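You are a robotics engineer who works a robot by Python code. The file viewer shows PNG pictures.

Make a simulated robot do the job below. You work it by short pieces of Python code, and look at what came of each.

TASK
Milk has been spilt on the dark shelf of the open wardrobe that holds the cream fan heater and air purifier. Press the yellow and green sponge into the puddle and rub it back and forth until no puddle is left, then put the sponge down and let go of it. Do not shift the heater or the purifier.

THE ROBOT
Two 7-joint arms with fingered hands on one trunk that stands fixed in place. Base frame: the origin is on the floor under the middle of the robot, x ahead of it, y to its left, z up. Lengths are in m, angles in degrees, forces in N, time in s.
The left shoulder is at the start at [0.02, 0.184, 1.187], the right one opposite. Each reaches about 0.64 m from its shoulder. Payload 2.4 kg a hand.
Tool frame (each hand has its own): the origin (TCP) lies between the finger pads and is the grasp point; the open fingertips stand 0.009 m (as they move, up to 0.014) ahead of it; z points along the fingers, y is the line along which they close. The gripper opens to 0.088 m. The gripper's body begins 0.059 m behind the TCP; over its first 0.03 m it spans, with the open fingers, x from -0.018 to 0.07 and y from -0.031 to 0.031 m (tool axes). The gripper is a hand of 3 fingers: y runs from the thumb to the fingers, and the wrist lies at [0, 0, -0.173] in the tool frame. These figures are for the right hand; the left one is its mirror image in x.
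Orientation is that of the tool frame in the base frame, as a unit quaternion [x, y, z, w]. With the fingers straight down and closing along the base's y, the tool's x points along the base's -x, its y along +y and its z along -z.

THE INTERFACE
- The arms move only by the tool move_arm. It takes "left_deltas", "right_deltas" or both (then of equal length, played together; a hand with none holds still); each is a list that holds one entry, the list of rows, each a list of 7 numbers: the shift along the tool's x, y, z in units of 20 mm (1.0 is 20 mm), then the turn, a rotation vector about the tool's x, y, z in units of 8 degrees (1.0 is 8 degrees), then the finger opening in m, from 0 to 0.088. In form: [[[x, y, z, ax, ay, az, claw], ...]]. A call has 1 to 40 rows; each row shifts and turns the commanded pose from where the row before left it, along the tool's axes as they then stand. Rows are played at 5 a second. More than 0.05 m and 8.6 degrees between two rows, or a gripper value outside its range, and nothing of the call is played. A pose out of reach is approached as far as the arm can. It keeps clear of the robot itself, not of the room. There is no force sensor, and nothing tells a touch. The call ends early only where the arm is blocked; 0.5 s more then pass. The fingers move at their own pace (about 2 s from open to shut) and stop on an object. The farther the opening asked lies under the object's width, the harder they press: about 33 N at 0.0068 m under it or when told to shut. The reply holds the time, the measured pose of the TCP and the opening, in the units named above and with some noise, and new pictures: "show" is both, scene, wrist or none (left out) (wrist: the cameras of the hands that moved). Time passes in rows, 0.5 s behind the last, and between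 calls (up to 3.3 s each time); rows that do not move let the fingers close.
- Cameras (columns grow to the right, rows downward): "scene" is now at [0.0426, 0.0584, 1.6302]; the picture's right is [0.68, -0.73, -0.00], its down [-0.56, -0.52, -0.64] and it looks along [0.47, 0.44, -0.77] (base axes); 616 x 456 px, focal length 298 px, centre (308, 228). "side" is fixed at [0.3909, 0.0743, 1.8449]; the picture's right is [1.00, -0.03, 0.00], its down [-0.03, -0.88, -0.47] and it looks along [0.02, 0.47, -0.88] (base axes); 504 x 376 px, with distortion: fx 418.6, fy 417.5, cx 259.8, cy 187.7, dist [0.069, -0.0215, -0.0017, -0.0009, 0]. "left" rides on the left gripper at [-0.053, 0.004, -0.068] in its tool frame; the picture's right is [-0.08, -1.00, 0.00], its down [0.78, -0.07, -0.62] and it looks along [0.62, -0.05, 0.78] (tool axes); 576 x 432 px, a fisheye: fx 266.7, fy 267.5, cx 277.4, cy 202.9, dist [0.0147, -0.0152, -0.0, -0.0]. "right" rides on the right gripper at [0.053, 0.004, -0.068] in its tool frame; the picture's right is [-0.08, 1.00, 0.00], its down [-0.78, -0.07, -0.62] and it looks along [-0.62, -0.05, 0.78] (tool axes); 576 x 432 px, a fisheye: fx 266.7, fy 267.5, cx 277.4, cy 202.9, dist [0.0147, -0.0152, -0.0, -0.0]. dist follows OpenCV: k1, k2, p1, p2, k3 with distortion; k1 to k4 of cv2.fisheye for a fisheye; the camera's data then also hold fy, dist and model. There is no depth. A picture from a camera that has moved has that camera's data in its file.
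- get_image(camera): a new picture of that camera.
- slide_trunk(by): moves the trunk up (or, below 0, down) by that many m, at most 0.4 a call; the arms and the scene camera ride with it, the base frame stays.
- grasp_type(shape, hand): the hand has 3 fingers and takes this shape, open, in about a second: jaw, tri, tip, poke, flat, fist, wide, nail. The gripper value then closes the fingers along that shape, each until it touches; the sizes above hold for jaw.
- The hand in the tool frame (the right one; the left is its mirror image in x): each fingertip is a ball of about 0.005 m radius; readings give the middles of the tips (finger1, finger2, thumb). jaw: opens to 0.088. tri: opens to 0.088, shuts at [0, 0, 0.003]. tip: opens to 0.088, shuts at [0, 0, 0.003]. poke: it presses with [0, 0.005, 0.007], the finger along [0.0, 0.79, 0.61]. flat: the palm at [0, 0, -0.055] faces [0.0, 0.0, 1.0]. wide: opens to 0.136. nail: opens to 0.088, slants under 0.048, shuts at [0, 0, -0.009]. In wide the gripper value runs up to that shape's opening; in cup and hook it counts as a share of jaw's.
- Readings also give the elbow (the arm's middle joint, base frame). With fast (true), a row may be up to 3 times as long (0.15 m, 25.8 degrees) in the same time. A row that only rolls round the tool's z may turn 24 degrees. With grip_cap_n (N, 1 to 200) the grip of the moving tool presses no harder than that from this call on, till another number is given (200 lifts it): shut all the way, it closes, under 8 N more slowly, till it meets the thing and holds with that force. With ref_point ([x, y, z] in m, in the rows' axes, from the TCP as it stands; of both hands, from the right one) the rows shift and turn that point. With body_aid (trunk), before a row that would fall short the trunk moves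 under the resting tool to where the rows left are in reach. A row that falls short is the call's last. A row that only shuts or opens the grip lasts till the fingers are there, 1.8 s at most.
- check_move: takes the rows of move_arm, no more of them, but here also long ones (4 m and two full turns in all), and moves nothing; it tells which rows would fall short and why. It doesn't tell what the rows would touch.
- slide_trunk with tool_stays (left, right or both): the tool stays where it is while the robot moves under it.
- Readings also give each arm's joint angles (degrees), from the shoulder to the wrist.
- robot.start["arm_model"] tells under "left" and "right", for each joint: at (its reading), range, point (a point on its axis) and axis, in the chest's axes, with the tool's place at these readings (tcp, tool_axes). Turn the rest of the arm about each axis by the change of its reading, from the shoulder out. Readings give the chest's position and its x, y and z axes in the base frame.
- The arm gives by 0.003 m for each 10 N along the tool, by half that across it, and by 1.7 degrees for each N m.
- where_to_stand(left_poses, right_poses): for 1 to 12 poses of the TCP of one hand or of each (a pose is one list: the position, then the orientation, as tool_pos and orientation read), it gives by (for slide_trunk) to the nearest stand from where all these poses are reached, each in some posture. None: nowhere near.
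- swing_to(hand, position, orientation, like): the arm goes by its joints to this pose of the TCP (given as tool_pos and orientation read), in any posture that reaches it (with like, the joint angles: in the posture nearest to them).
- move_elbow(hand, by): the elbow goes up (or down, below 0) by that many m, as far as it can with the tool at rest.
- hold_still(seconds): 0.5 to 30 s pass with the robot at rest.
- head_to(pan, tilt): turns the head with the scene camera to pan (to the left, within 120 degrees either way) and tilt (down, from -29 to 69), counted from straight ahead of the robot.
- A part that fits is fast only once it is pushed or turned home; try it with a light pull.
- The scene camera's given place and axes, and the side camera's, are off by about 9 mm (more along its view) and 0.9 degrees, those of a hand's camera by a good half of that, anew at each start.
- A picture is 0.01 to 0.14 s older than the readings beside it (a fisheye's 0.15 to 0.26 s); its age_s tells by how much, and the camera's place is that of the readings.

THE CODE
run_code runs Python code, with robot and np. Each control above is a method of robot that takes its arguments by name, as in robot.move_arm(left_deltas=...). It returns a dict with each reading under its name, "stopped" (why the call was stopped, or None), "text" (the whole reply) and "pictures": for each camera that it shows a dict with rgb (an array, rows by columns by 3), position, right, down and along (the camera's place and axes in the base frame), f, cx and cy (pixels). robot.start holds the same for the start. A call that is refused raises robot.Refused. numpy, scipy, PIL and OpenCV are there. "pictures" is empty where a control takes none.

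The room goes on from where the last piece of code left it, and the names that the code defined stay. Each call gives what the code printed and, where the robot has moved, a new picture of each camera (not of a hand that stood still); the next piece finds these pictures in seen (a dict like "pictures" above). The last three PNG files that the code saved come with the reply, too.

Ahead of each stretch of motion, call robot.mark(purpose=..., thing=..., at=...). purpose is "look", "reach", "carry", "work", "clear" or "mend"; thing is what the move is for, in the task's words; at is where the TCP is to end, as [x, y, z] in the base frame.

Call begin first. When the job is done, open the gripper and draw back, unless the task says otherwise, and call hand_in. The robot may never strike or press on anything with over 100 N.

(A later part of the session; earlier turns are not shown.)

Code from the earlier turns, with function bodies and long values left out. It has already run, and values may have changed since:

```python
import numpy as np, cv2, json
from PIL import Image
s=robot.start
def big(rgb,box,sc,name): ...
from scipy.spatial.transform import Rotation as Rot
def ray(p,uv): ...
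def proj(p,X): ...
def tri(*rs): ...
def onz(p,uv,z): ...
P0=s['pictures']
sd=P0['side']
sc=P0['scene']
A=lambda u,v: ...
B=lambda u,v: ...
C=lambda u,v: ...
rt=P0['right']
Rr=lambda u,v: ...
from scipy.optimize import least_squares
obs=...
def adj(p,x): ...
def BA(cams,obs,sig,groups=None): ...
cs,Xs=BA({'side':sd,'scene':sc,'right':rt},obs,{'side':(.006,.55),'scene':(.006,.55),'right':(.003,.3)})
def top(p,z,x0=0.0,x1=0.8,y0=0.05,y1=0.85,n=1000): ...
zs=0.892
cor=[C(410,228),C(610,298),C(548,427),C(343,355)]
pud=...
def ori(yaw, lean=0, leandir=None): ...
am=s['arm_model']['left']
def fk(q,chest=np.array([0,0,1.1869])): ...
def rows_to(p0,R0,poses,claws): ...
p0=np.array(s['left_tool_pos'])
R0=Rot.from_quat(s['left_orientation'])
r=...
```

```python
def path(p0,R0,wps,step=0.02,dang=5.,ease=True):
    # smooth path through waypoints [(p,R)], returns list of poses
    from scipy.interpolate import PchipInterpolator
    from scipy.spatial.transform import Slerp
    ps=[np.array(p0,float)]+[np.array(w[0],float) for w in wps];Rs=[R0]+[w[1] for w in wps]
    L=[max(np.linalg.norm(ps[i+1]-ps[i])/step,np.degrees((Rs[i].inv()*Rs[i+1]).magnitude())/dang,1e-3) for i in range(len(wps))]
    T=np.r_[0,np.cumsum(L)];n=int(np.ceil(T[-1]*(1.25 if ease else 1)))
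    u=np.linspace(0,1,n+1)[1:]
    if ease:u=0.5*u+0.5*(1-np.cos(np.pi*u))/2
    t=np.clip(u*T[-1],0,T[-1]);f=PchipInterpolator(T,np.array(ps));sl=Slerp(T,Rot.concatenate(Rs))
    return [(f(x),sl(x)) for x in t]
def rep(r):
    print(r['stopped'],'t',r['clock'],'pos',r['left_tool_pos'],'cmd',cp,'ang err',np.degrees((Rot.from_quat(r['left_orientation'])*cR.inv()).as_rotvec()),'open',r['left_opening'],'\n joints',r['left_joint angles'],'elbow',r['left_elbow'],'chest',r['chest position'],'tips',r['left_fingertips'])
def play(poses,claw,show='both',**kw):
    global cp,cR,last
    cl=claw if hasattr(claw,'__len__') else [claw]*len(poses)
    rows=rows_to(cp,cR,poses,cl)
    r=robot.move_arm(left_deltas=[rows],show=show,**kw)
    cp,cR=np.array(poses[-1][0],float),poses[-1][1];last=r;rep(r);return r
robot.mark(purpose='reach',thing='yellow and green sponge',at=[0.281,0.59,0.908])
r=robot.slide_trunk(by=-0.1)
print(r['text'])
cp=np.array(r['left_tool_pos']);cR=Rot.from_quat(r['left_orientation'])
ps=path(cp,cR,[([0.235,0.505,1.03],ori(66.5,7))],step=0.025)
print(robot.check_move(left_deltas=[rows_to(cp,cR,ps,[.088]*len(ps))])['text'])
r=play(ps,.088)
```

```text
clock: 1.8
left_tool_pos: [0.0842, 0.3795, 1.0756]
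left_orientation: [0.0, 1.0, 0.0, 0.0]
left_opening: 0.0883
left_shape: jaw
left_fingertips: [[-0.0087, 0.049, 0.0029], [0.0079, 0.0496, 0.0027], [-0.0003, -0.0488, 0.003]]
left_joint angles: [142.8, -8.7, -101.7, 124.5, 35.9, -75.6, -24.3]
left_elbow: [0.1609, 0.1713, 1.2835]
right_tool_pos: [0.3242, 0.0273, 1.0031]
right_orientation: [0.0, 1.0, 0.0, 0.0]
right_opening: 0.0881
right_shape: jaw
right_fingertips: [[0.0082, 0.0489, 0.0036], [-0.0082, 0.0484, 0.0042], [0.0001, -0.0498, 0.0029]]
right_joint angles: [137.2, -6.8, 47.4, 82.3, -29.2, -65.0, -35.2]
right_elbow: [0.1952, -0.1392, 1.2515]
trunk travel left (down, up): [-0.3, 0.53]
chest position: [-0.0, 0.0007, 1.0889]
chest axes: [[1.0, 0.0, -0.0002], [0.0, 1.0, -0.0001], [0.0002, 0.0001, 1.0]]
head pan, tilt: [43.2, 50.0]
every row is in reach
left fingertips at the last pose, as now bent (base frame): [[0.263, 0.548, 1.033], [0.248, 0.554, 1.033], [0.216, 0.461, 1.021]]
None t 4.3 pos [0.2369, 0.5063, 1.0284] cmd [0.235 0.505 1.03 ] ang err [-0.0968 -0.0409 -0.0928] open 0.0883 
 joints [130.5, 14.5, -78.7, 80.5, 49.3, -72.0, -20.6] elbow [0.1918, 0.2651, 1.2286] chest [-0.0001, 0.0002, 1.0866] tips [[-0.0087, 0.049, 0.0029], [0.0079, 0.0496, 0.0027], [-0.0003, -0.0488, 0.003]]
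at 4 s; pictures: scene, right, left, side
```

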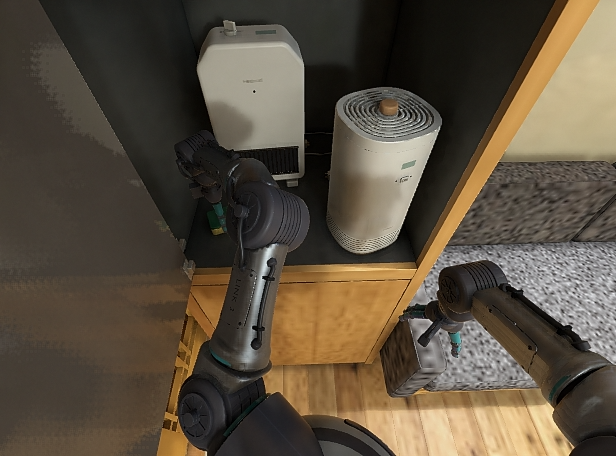

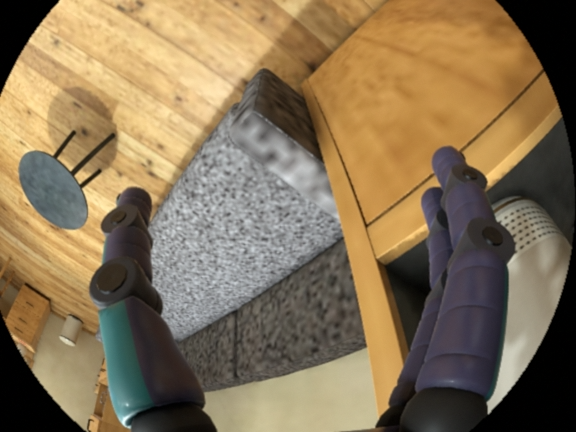

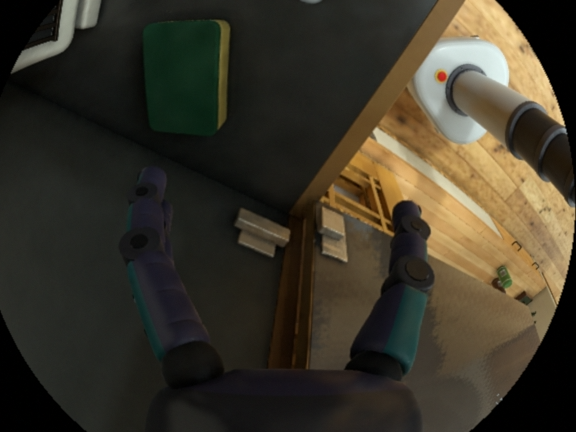

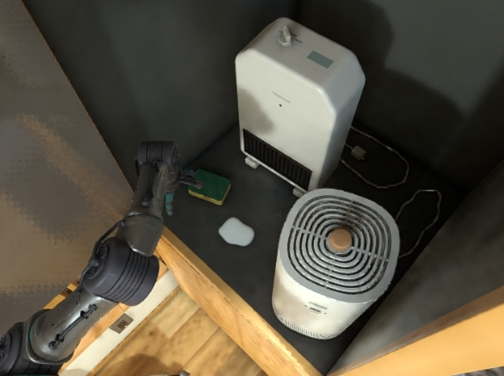

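```python
P1=dict(seen);r1=last
for k in P1: print(k,{a:b for a,b in P1[k].items() if a!='rgb'})
def gam(rgb,g=.6): return (255*(rgb/255.)**g).astype(np.uint8)
big(gam(P1['left']['rgb']),(120,0,280,160),7,'a.png')
big(gam(P1['left']['rgb']),(0,0,576,432),2,'b.png')
big(gam(P1['side']['rgb']),(130,130,330,290),6,'c.png')
R=Rot.from_quat(r1['left_orientation']);tips=R.apply(r1['left_fingertips'])+r1['left_tool_pos']
print(proj(P1['left'],tips),proj(cs['side'],tips))
```

```text
scene {'position': array([0.0425, 0.0587, 1.5299]), 'right': array([ 0.6839, -0.7295,  0.0001]), 'down': array([-0.5588, -0.5239, -0.6429]), 'along': array([ 0.469 ,  0.4397, -0.766 ]), 'f': 298.1, 'cx': 308.0, 'cy': 228.0, 'age_s': 0.03}
right {'position': array([0.2722, 0.0319, 1.0726]), 'right': array([ 0.0835,  0.9965, -0.0001]), 'down': array([ 0.7797, -0.0652,  0.6227]), 'along': array([ 0.6205, -0.052 , -0.7825]), 'f': 266.7, 'cx': 277.4, 'cy': 202.9, 'fy': 267.5, 'dist': array([ 0.0147, -0.0152, -0.    , -0.    ]), 'model': 'fisheye', 'age_s': 0.255}
left {'position': array([0.2833, 0.481 , 1.0985]), 'right': array([-0.3171, -0.9409, -0.1189]), 'down': array([-0.7722,  0.1834,  0.6084]), 'along': array([-0.5506,  0.2847, -0.7848]), 'f': 266.7, 'cx': 277.4, 'cy': 202.9, 'fy': 267.5, 'dist': array([ 0.0147, -0.0152, -0.    , -0.    ]), 'model': 'fisheye', 'age_s': 0.219}
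side {'position': array([0.3909, 0.0743, 1.8449]), 'right': array([ 0.9995, -0.0329,  0.    ]), 'down': array([-0.029 , -0.8819, -0.4705]), 'along': array([ 0.0155,  0.4702, -0.8824]), 'f': 418.6, 'cx': 259.8, 'cy': 187.7, 'fy': 417.5, 'dist': array([ 0.069 , -0.0215, -0.0017, -0.0009,  0.    ]), 'model': 'radial', 'age_s': 0.043}
[[134.7507 161.8014]
 [142.4579 200.2646]
 [405.0281 200.1307]] [[196.1981 176.8841]
 [189.5737 174.2962]
 [174.1033 214.5402]]
at 4 s; pictures: a.png, b.png, c.png
```

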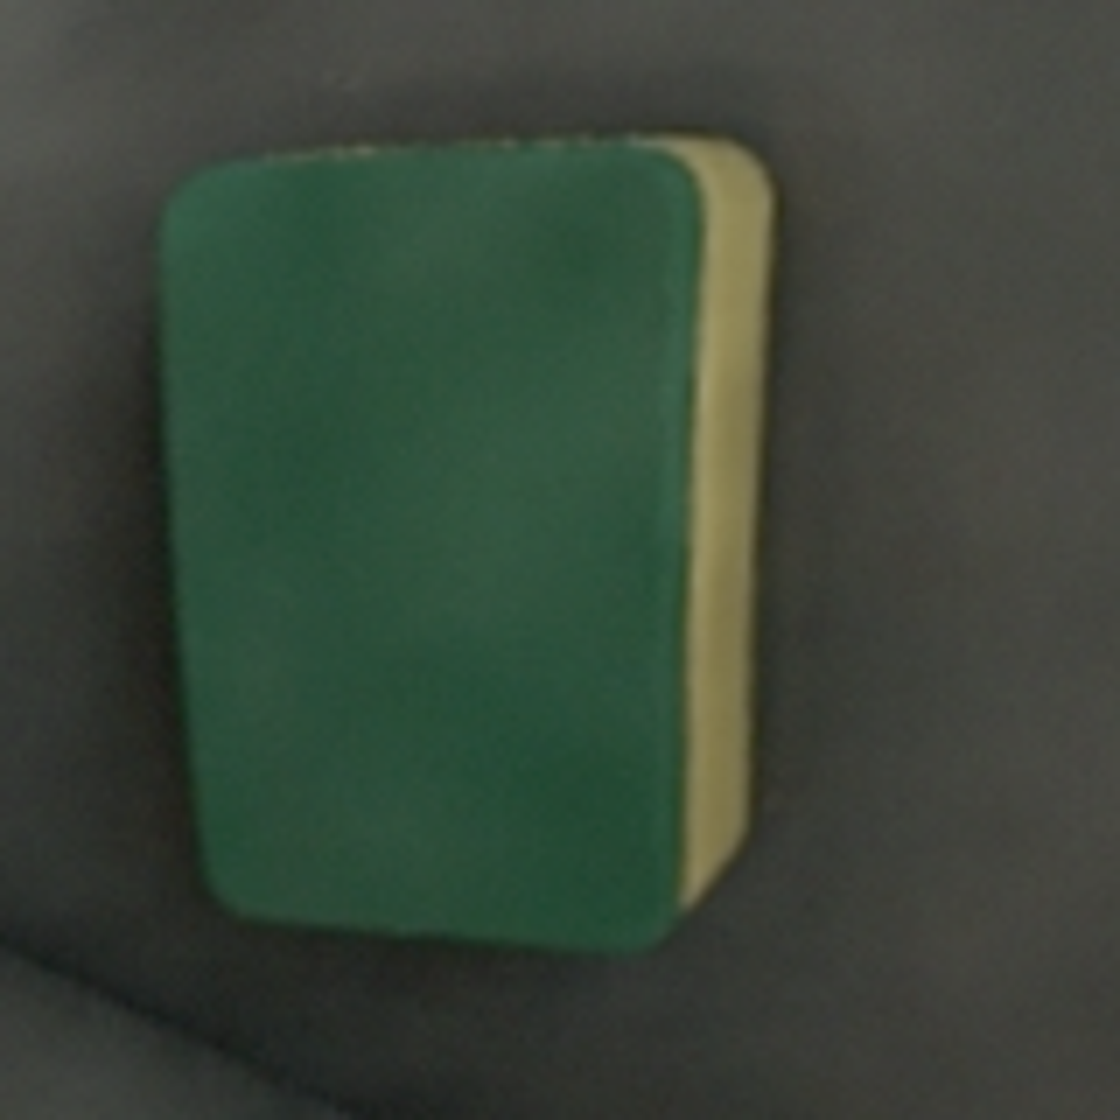

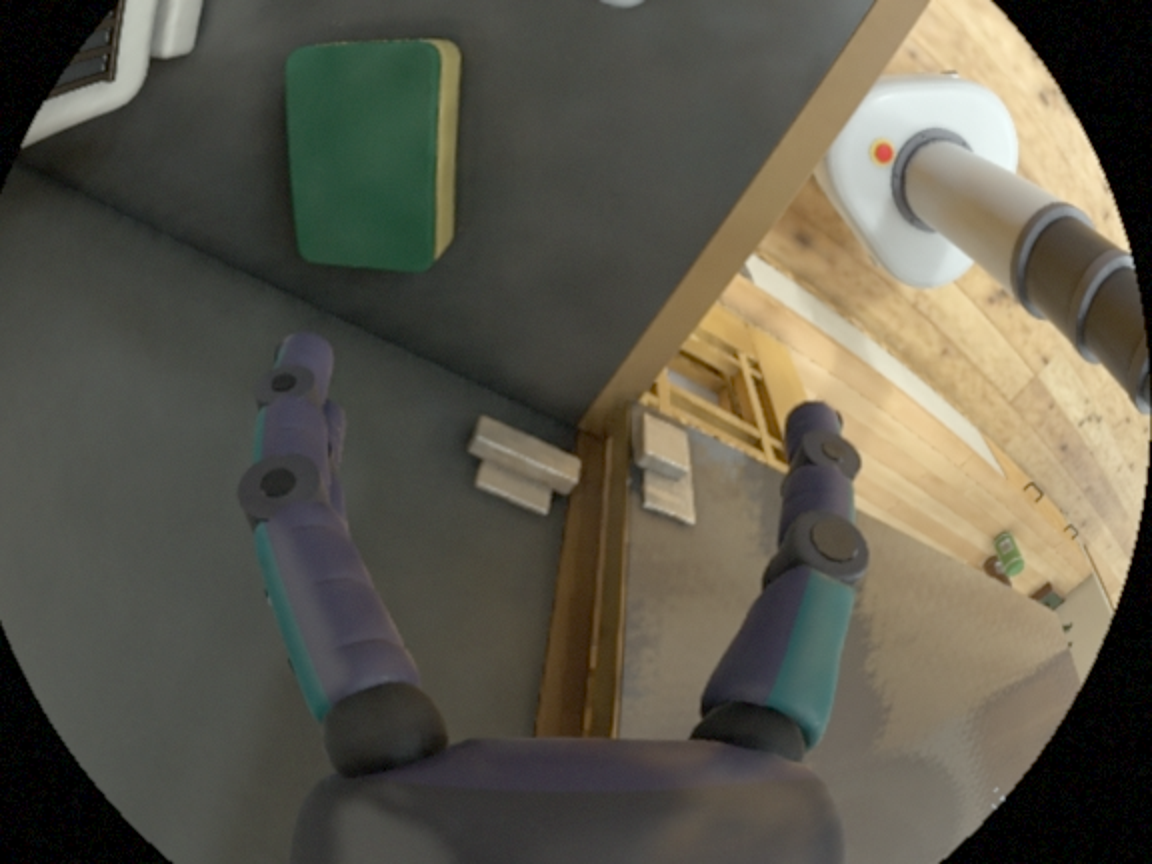

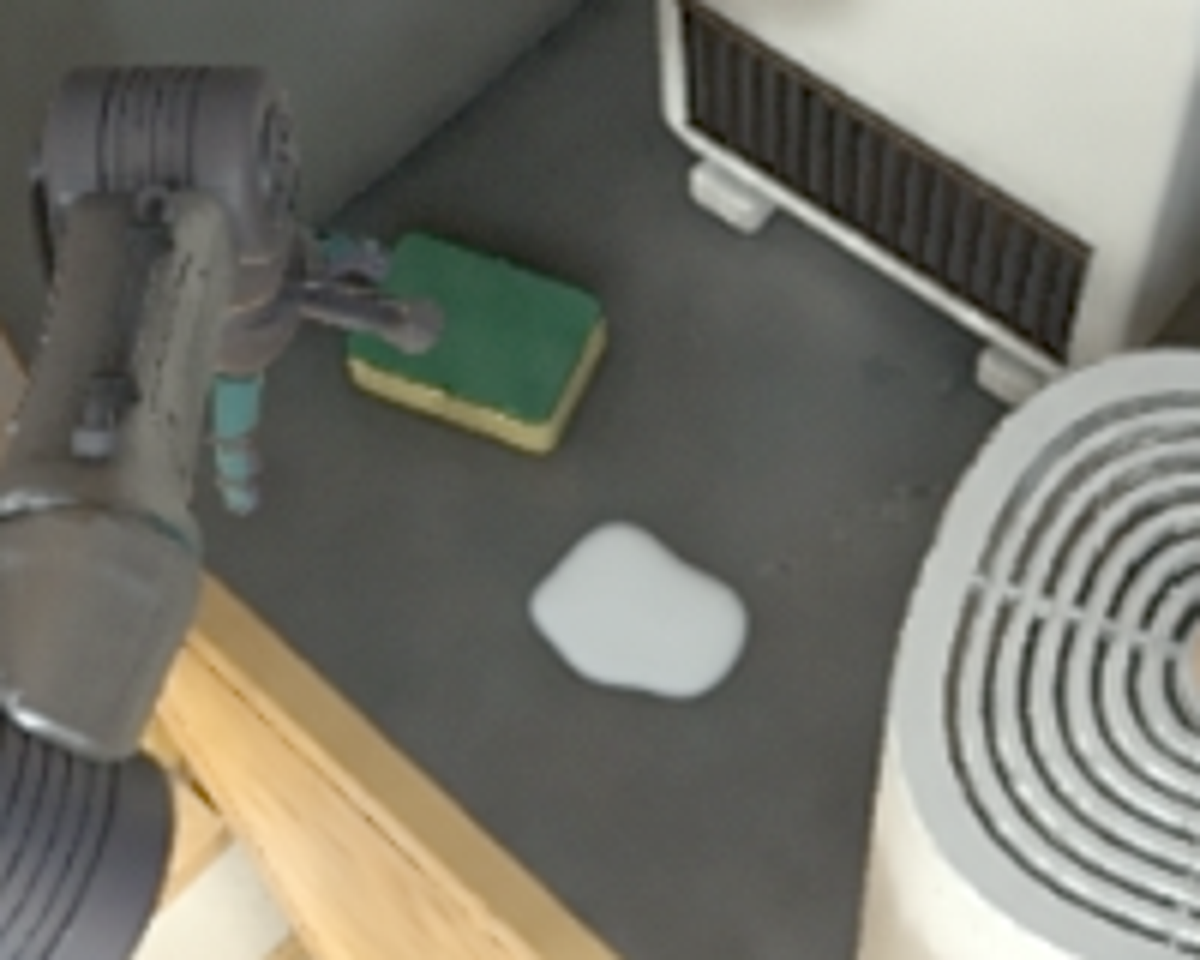

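```python
def crops(lst,name,sc_=8,w=60,g=.6):
    ims=[]
    for rgb,(u,v) in lst:
        x0,y0=int(u-w/2),int(v-w/2)
        im=np.array(Image.fromarray(gam(rgb,g)).crop((x0,y0,x0+w,y0+w)).resize((w*sc_,w*sc_),Image.BICUBIC))
        for k in range(w):
            if (x0+k)%10==0: im[::6,k*sc_+sc_//2]=(255,0,0);cv2.putText(im,str(x0+k),(k*sc_,12),0,.4,(255,255,0))
            if (y0+k)%10==0: im[k*sc_+sc_//2,::6]=(255,0,0);cv2.putText(im,str(y0+k),(0,k*sc_),0,.4,(255,255,0))
        ims.append(im)
    while len(ims)%3: ims.append(np.zeros_like(ims[0]))
    Image.fromarray(np.vstack([np.hstack(ims[i:i+3]) for i in range(0,len(ims),3)])).save(name)
L1=P1['left']['rgb'];L0=P0['left']['rgb']
crops([(L1,(155,190)),(L1,(408,220)),(L1,(265,230)),(L1,(315,220)),(L0,(130,35)),(L0,(185,42))],'a.png')
crops([(P1['right']['rgb'],(135,205)),(P1['right']['rgb'],(445,180)),(P1['right']['rgb'],(380,260)),(P0['right']['rgb'],(360,200)),(P0['side']['rgb'],(145,200)),(P1['side']['rgb'],(175,200))],'b.png')
S1=P1['scene']['rgb']
crops([(S1,(190,260)),(S1,(215,225)),(S1,(415,265)),(S1,(290,170)),(S1,(255,80)),(S1,(400,175))],'c.png')
```

```text
at 4 s; pictures: a.png, b.png, c.png
```

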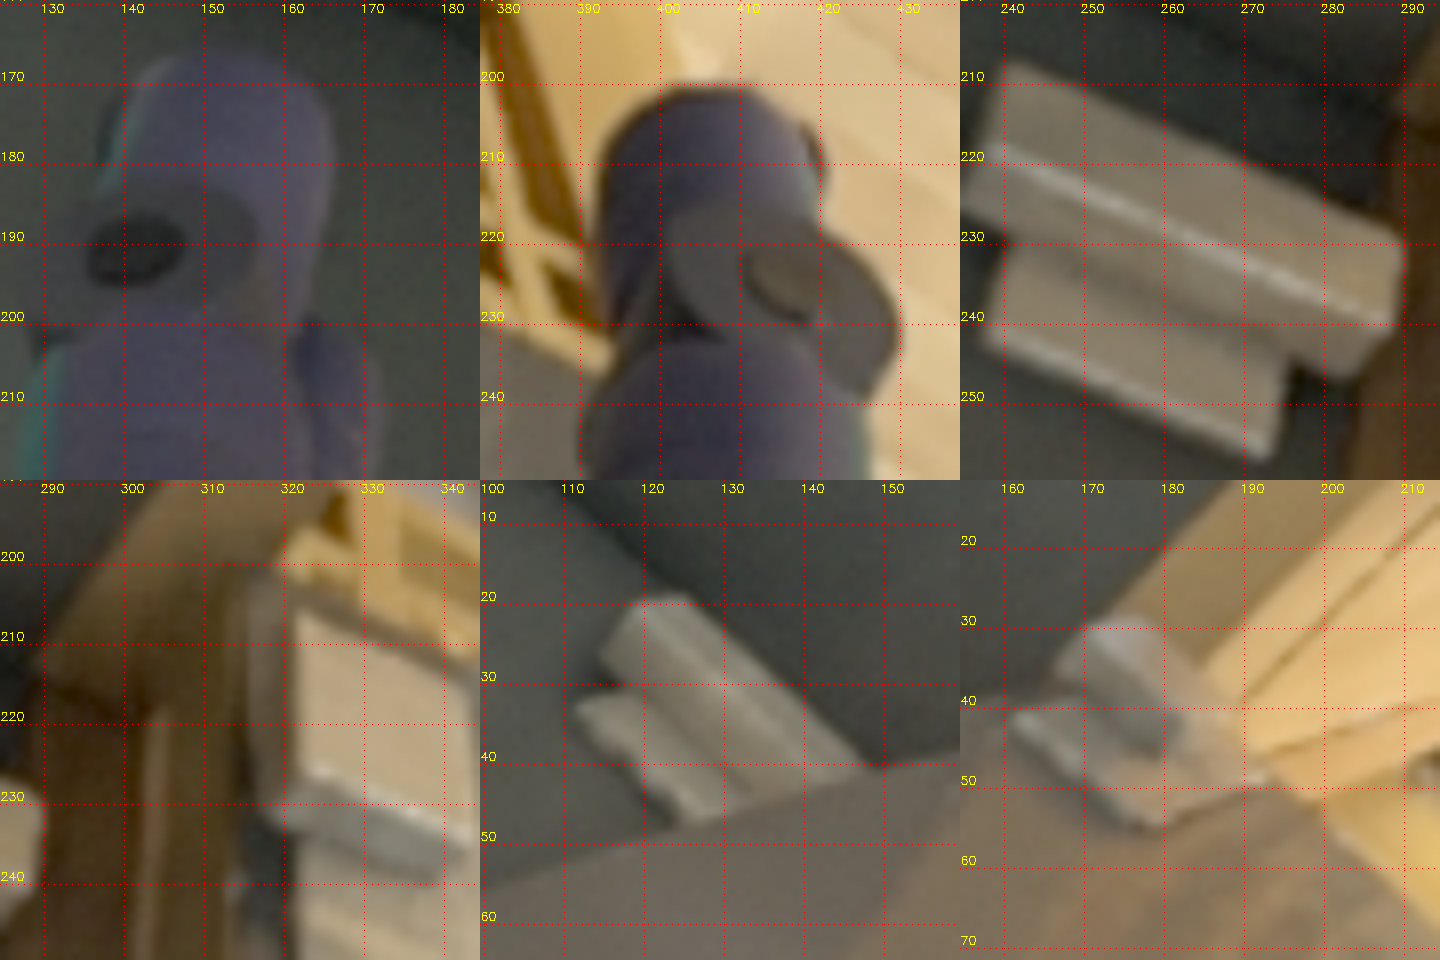

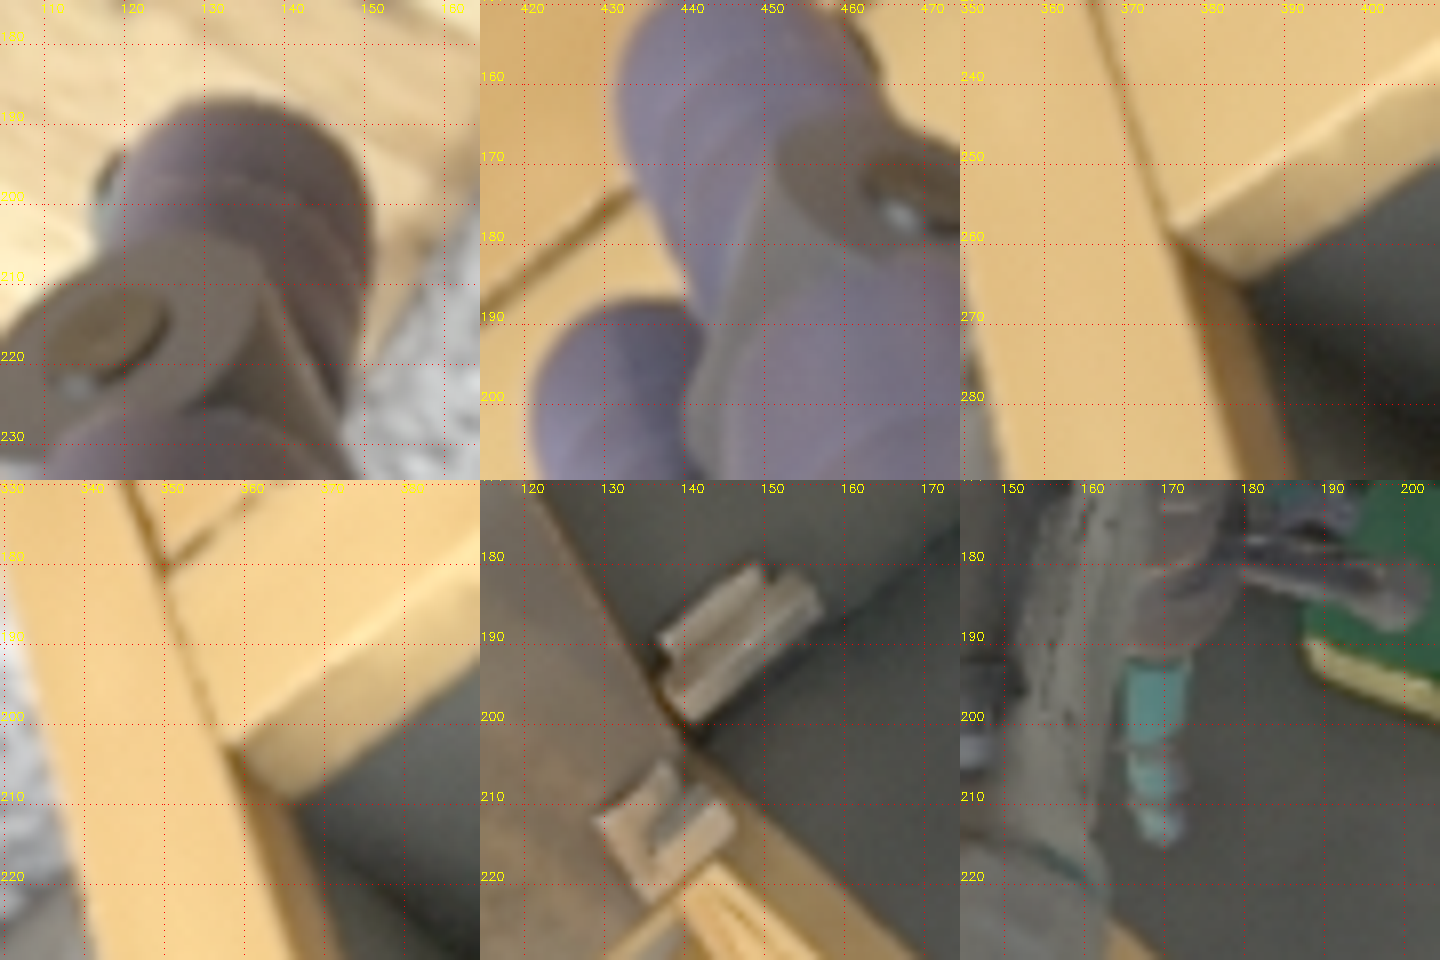

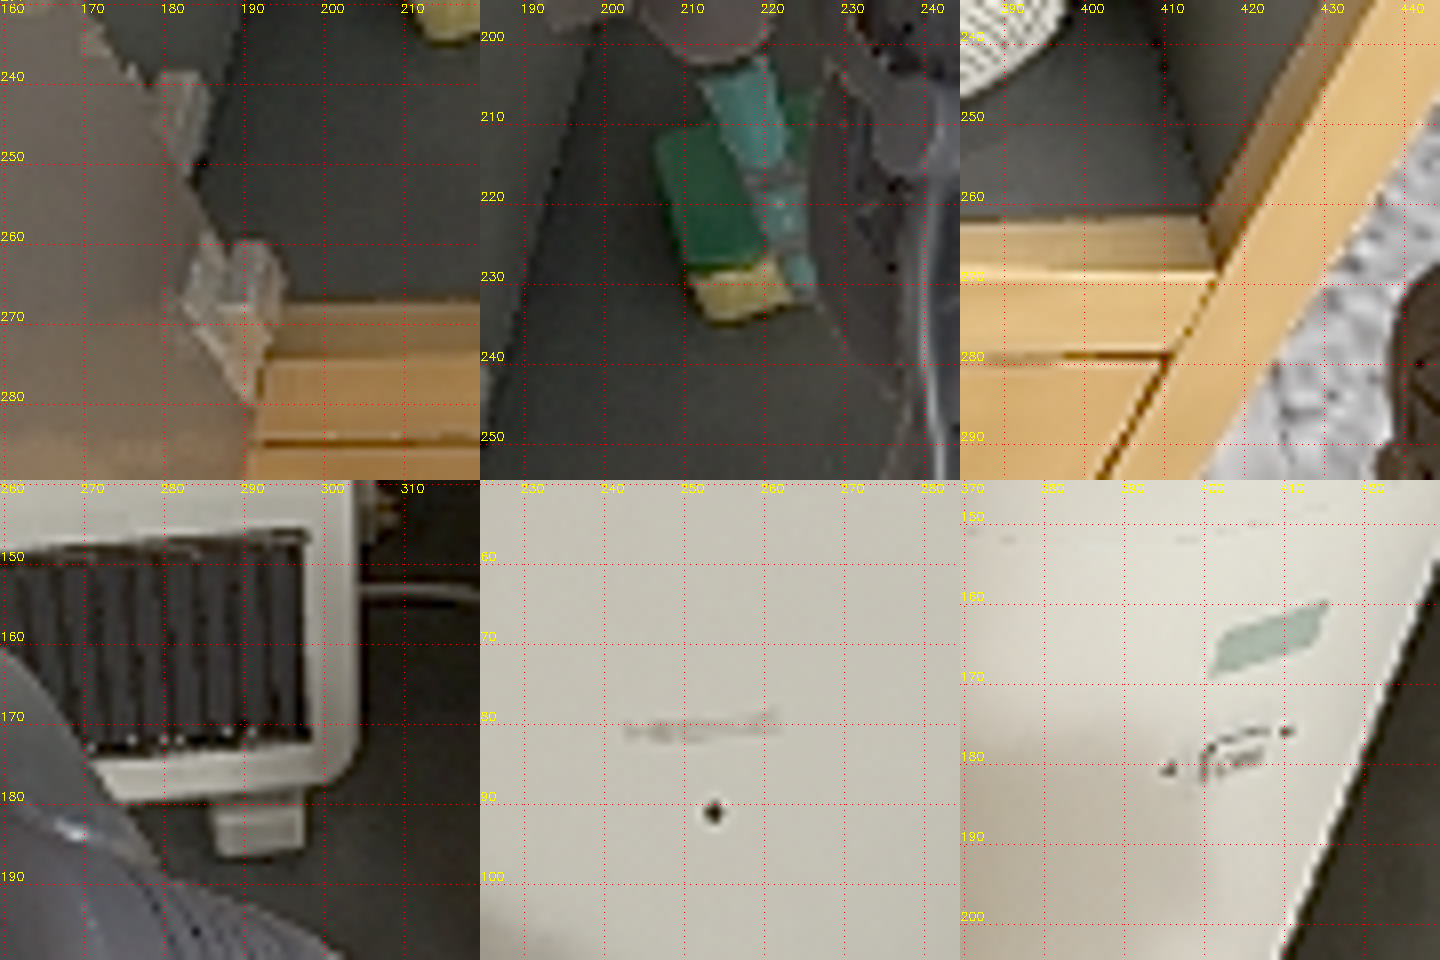

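```python
def adjc(p,x):
    q=dict(p);M=np.stack([p['right'],p['down'],p['along']],1)
    q['position']=np.array(p['position'])+M@x[:3];M2=M@Rot.from_rotvec(x[3:]).as_matrix()
    q['right'],q['down'],q['along']=M2.T
    return q
SIG={'side':(.006,.55),'scene':(.006,.55),'right':(.0035,.33),'left':(.0035,.33)}
def BA2(views,obs,known,cons=None):
    names=list(SIG);pn=list(obs)
    X0=np.array([tri(*[ray(views[c][1],uv) for c,uv in obs[n].items()])[0] for n in pn])
    def un(x):
        off={c:x[6*i:6*i+6] for i,c in enumerate(names)}
        return off,{v:adjc(p,off[c]) for v,(c,p) in views.items()},dict(zip(pn,x[24:].reshape(-1,3)))
    def f(x):
        off,vs,X=un(x);r=[]
        for c in names: r+=list(off[c][:3]/SIG[c][0])+list(off[c][3:]/np.radians(SIG[c][1]))
        for n in pn:
            for c,uv in obs[n].items(): r+=list((proj(vs[c],X[n])[0]-uv)/1.0)
        for v,Xk,uv,sg in known: r+=list((proj(vs[v],Xk)[0]-uv)/sg)
        if cons: r+=cons(X)
        return np.array(r)
    o=least_squares(f,np.r_[np.zeros(24),X0.ravel()],x_scale=0.01,loss='soft_l1')
    off,vs,X=un(o.x);cov=np.linalg.inv(o.jac.T@o.jac);sg=np.sqrt(np.diag(cov))[24:].reshape(-1,3)
    for c in names:print(c,off[c][:3],np.degrees(off[c][3:]))
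    for j,n in enumerate(pn):print(n,X[n],sg[j],[list(map(float,np.round(proj(vs[c],X[n])[0]-uv,1))) for c,uv in obs[n].items()])
    for v,Xk,uv,s_ in known:print(v,np.round(proj(vs[v],Xk)[0]-uv,1),end='; ')
    return off,vs,X
views={'side':('side',P0['side']),'scene':('scene',P0['scene']),'right':('right',P0['right']),'left':('left',P0['left']),
 'sc1':('scene',P1['scene']),'r1':('right',P1['right']),'l1':('left',P1['left'])}
La=lambda u,v:((u+.5)/7-.5+120,(v+.5)/7-.5)
ob=dict(obs);ob.pop('spg')
ob['FR']={'side':A(975,1127),'scene':B(975,755),'right':(366.5,209.2),'r1':(384.7,265),'sc1':(415,261)}
ob['FRo']={'right':(358.5,203),'r1':(375.5,258.7),'sc1':(416.7,268.7)}
ob['FL']={'l1':(289,214),'side':(141,202.5)}
ob['dot']=dict(ob['dot'],sc1=(253.7,91));ob['led']=dict(ob['led'],sc1=(395.5,180.5));ob['gTR']=dict(ob['gTR'],sc1=(298.3,146))
ob['sFL']={'side':C(410,228),'l1':La(203,915)};ob['sFR']={'side':C(610,298),'l1':La(152,172)}
ob['sNR']={'side':C(548,427),'l1':La(706,148)};ob['sNL']={'side':C(343,355),'l1':La(680,962)}
ob['gBL']={'side':C(686,127),'l1':(56,41)}
def tipsw(r,h): return Rot.from_quat(r[h+'_orientation']).apply(r[h+'_fingertips'])+r[h+'_tool_pos']
tl=tipsw(r1,'left');tr=tipsw(s,'right')
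known=[('l1',tl[0],(152,180),2),('l1',tl[1],(159,212),3),('l1',tl[2],(406,213.5),2),('right',tr[0],(447,161),2),('right',tr[1],(435,201),2),('right',tr[2],(135,201.5),2),('side',tl[2],(169.7,212.5),1),('sc1',tl[2],(224.5,229.5),1.5)]
def cons(X):
    zt=np.mean([X[k][2] for k in('sFL','sFR','sNR','sNL')])
    return [(X[k][2]-zt)/.0007 for k in('sFL','sFR','sNR','sNL')]+[(X['FL'][2]-X['FR'][2])/.0007,(X['FRo'][2]-X['FR'][2])/.001]
off,vs,X=BA2(views,ob,known,cons)
Q=np.array([X[k] for k in('sFL','sFR','sNR','sNL')]);print('\n',Q.mean(0),[round(np.linalg.norm(Q[i]-Q[(i+1)%4]),4) for i in range(4)],[round(np.degrees(np.arctan2(*(Q[(i+1)%4]-Q[i])[1::-1])),1) for i in range(4)])
```

```text
side [-0.0007 -0.0018 -0.0012] [-0.1066  0.6102  0.3839]
scene [0.0046 0.0024 0.0047] [-1.2469  0.0999  0.0092]
right [-0.0036 -0.0006  0.0126] [-0.2757 -0.0208 -0.0985]
left [-0.0037 -0.0054 -0.0065] [-0.065  -0.0855  0.046 ]
knob [0.5279 0.3031 1.2419] [0.003  0.0031 0.0044] [[0.0, 0.1], [-0.2, -0.1]]
dot [0.4581 0.6128 1.184 ] [0.003  0.0052 0.0053] [[-0.1, -0.2], [0.2, 0.0], [0.1, 0.1]]
disp [0.5269 0.6335 1.2835] [0.0038 0.0066 0.0061] [[-0.1, -0.3], [0.3, 0.2]]
foot [0.5175 0.5675 0.8888] [0.0032 0.0051 0.0057] [[0.4, 0.3], [-1.0, 0.4], [0.2, 0.2]]
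FR [0.5348 0.1366 0.8749] [0.0038 0.002  0.0035] [[-0.4, 0.3], [0.1, -0.7], [-0.1, 1.7], [0.1, -0.5], [-0.2, 0.5]]
gTL [0.3802 0.6739 1.0265] [0.0029 0.008  0.0098] [[-0.1, -0.3], [0.4, 0.2]]
gTR [0.5348 0.5506 1.0235] [0.0035 0.0052 0.0069] [[0.2, 0.5], [-0.1, -0.1], [-0.5, -0.2]]
on [0.4924 0.2192 1.1341] [0.0024 0.0021 0.0019] [[0.0, -0.2], [0.2, 0.2], [0.0, 0.0]]
led [0.4773 0.2266 1.1346] [0.0022 0.0021 0.0019] [[-0.1, -0.1], [-0.2, 0.1], [-0.0, -0.0], [0.3, -0.1]]
FRo [0.5198 0.122  0.875 ] [0.0039 0.002  0.0036] [[-0.5, 0.6], [0.3, -0.8], [0.1, -0.1]]
FL [0.1151 0.5569 0.8749] [0.003  0.002  0.0035] [[-0.2, 0.4], [0.7, 1.0]]
sFL [0.2605 0.6401 0.9062] [0.0018 0.0052 0.0064] [[0.3, -0.1], [0.1, 0.1]]
sFR [0.3463 0.6006 0.9062] [0.002  0.004  0.0064] [[0.2, 0.3], [-0.1, 0.1]]
sNR [0.318  0.5403 0.9062] [0.0014 0.0023 0.0064] [[-0.5, 0.2], [-0.1, -0.1]]
sNL [0.2328 0.58   0.9062] [0.0023 0.0034 0.0064] [[-0.1, -0.6], [0.1, -0.1]]
gBL [0.3803 0.6724 0.9306] [0.0026 0.0056 0.0055] [[-0.2, -0.3], [0.0, -0.1]]
l1 [-0.1 -1.4]; l1 [-0.5  1.9]; l1 [ 0.1 -0.1]; right [ 0.7 -1.6]; right [-2.  -0.2]; right [0.2 1.5]; side [ 0.1 -0.5]; sc1 [ 0.4 -0.5]; 
 [0.2894 0.5902 0.9062] [np.float64(0.0945), np.float64(0.0666), np.float64(0.094), np.float64(0.0662)] [np.float64(-24.7), np.float64(-115.2), np.float64(155.0), np.float64(65.3)]
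at 4 s; pictures: none, as the robot has not moved
```

```python
Rg=ori(65,9);zt=Rg.apply([0,0,1]);pg=np.array([0.288,0.5875,0.894])
ph=pg-0.06*zt
ps=path(cp,cR,[(ph,Rg)],step=0.022)
allp=ps+[(pg,Rg)]
print(robot.check_move(left_deltas=[rows_to(cp,cR,allp,[.088]*len(allp))])['text'])
print(np.array([p for p,_ in ps]))
```

```text
every row is in reach
left fingertips at the last pose, as now bent (base frame): [[0.317, 0.629, 0.899], [0.302, 0.636, 0.899], [0.268, 0.544, 0.883]]
[[0.2397 0.5121 1.0226]
 [0.2466 0.5225 1.0118]
 [0.255  0.5352 0.9986]
 [0.264  0.5488 0.9846]
 [0.2724 0.5615 0.9714]
 [0.2793 0.5719 0.9606]
 [0.284  0.579  0.9533]]
at 4 s; pictures: scene, side
```

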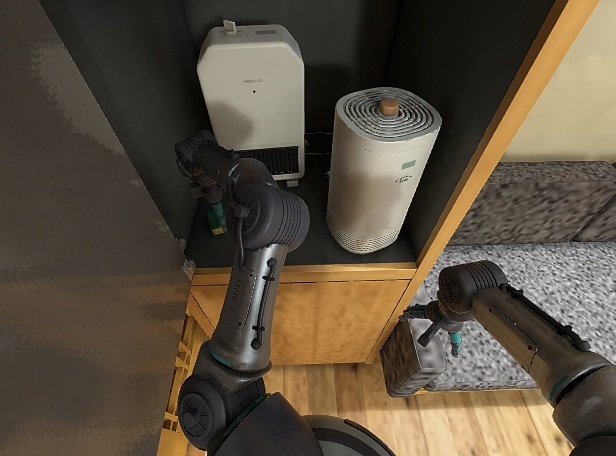

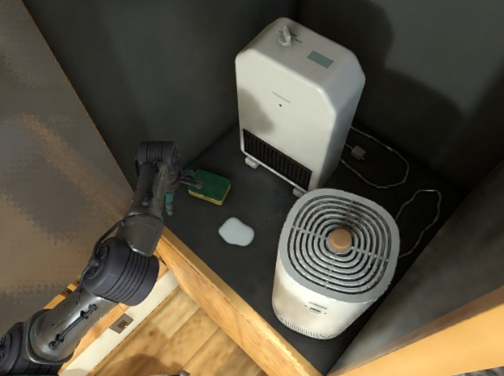

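```python
r2=play(ps,.088)
```

```text
None t 6.3 pos [0.2858, 0.5799, 0.9528] cmd [0.284  0.579  0.9533] ang err [-0.1739  0.0477 -0.1473] open 0.0883 
 joints [111.2, 38.8, -66.8, 38.8, 51.9, -73.1, -6.5] elbow [0.1853, 0.3518, 1.1392] chest [-0.0, 0.0, 1.0866] tips [[-0.0087, 0.049, 0.0029], [0.0079, 0.0496, 0.0027], [-0.0003, -0.0488, 0.003]]
at 6 s; pictures: scene, left, side
```

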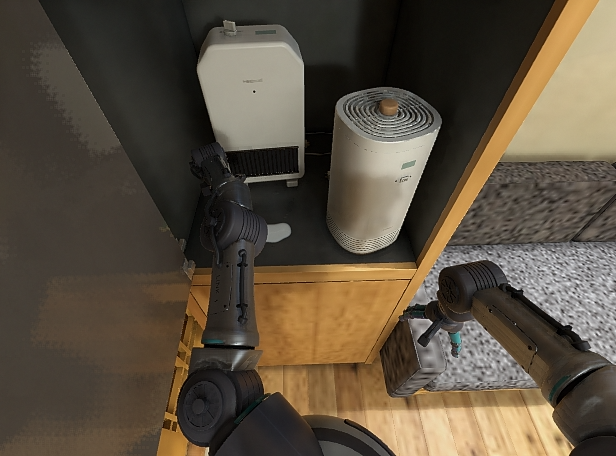

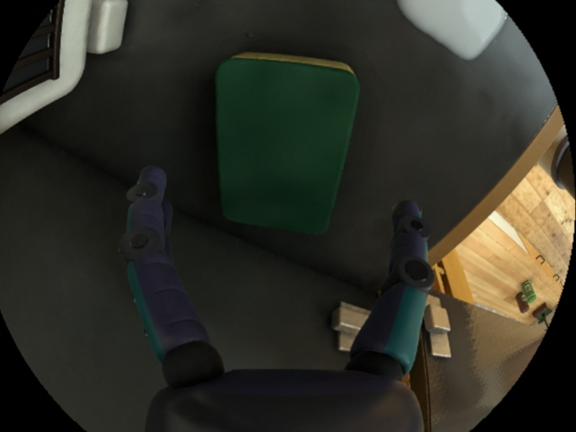

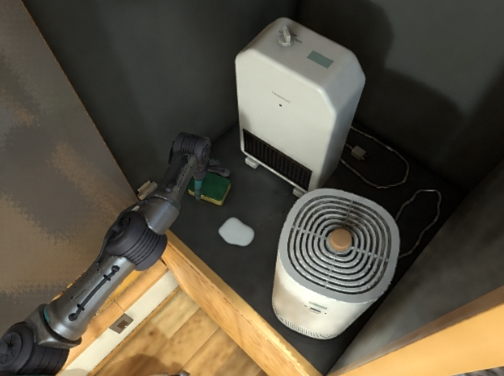

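```python
P2=dict(seen);L2=P2['left']['rgb']
l2=adjc(P2['left'],off['left'])
print(proj(l2,Q))
crops([(L2,(228,205)),(L2,(230,70)),(L2,(345,78)),(L2,(320,220)),(L2,(55,65)),(L2,(350,325))],'a.png')
big(gam(L2),(0,0,576,432),2,'b.png')
crops([(L1,(160,120)),(L1,(155,35)),(L1,(215,35)),(L1,(212,122)),(L1,(55,35)),(P2['side']['rgb'],(205,190))],'c.png')
```

```text
[[216.4334 213.2065]
 [208.8055  50.9488]
 [360.8923  67.3127]
 [323.5054 230.6695]]
at 6 s; pictures: a.png, b.png, c.png
```

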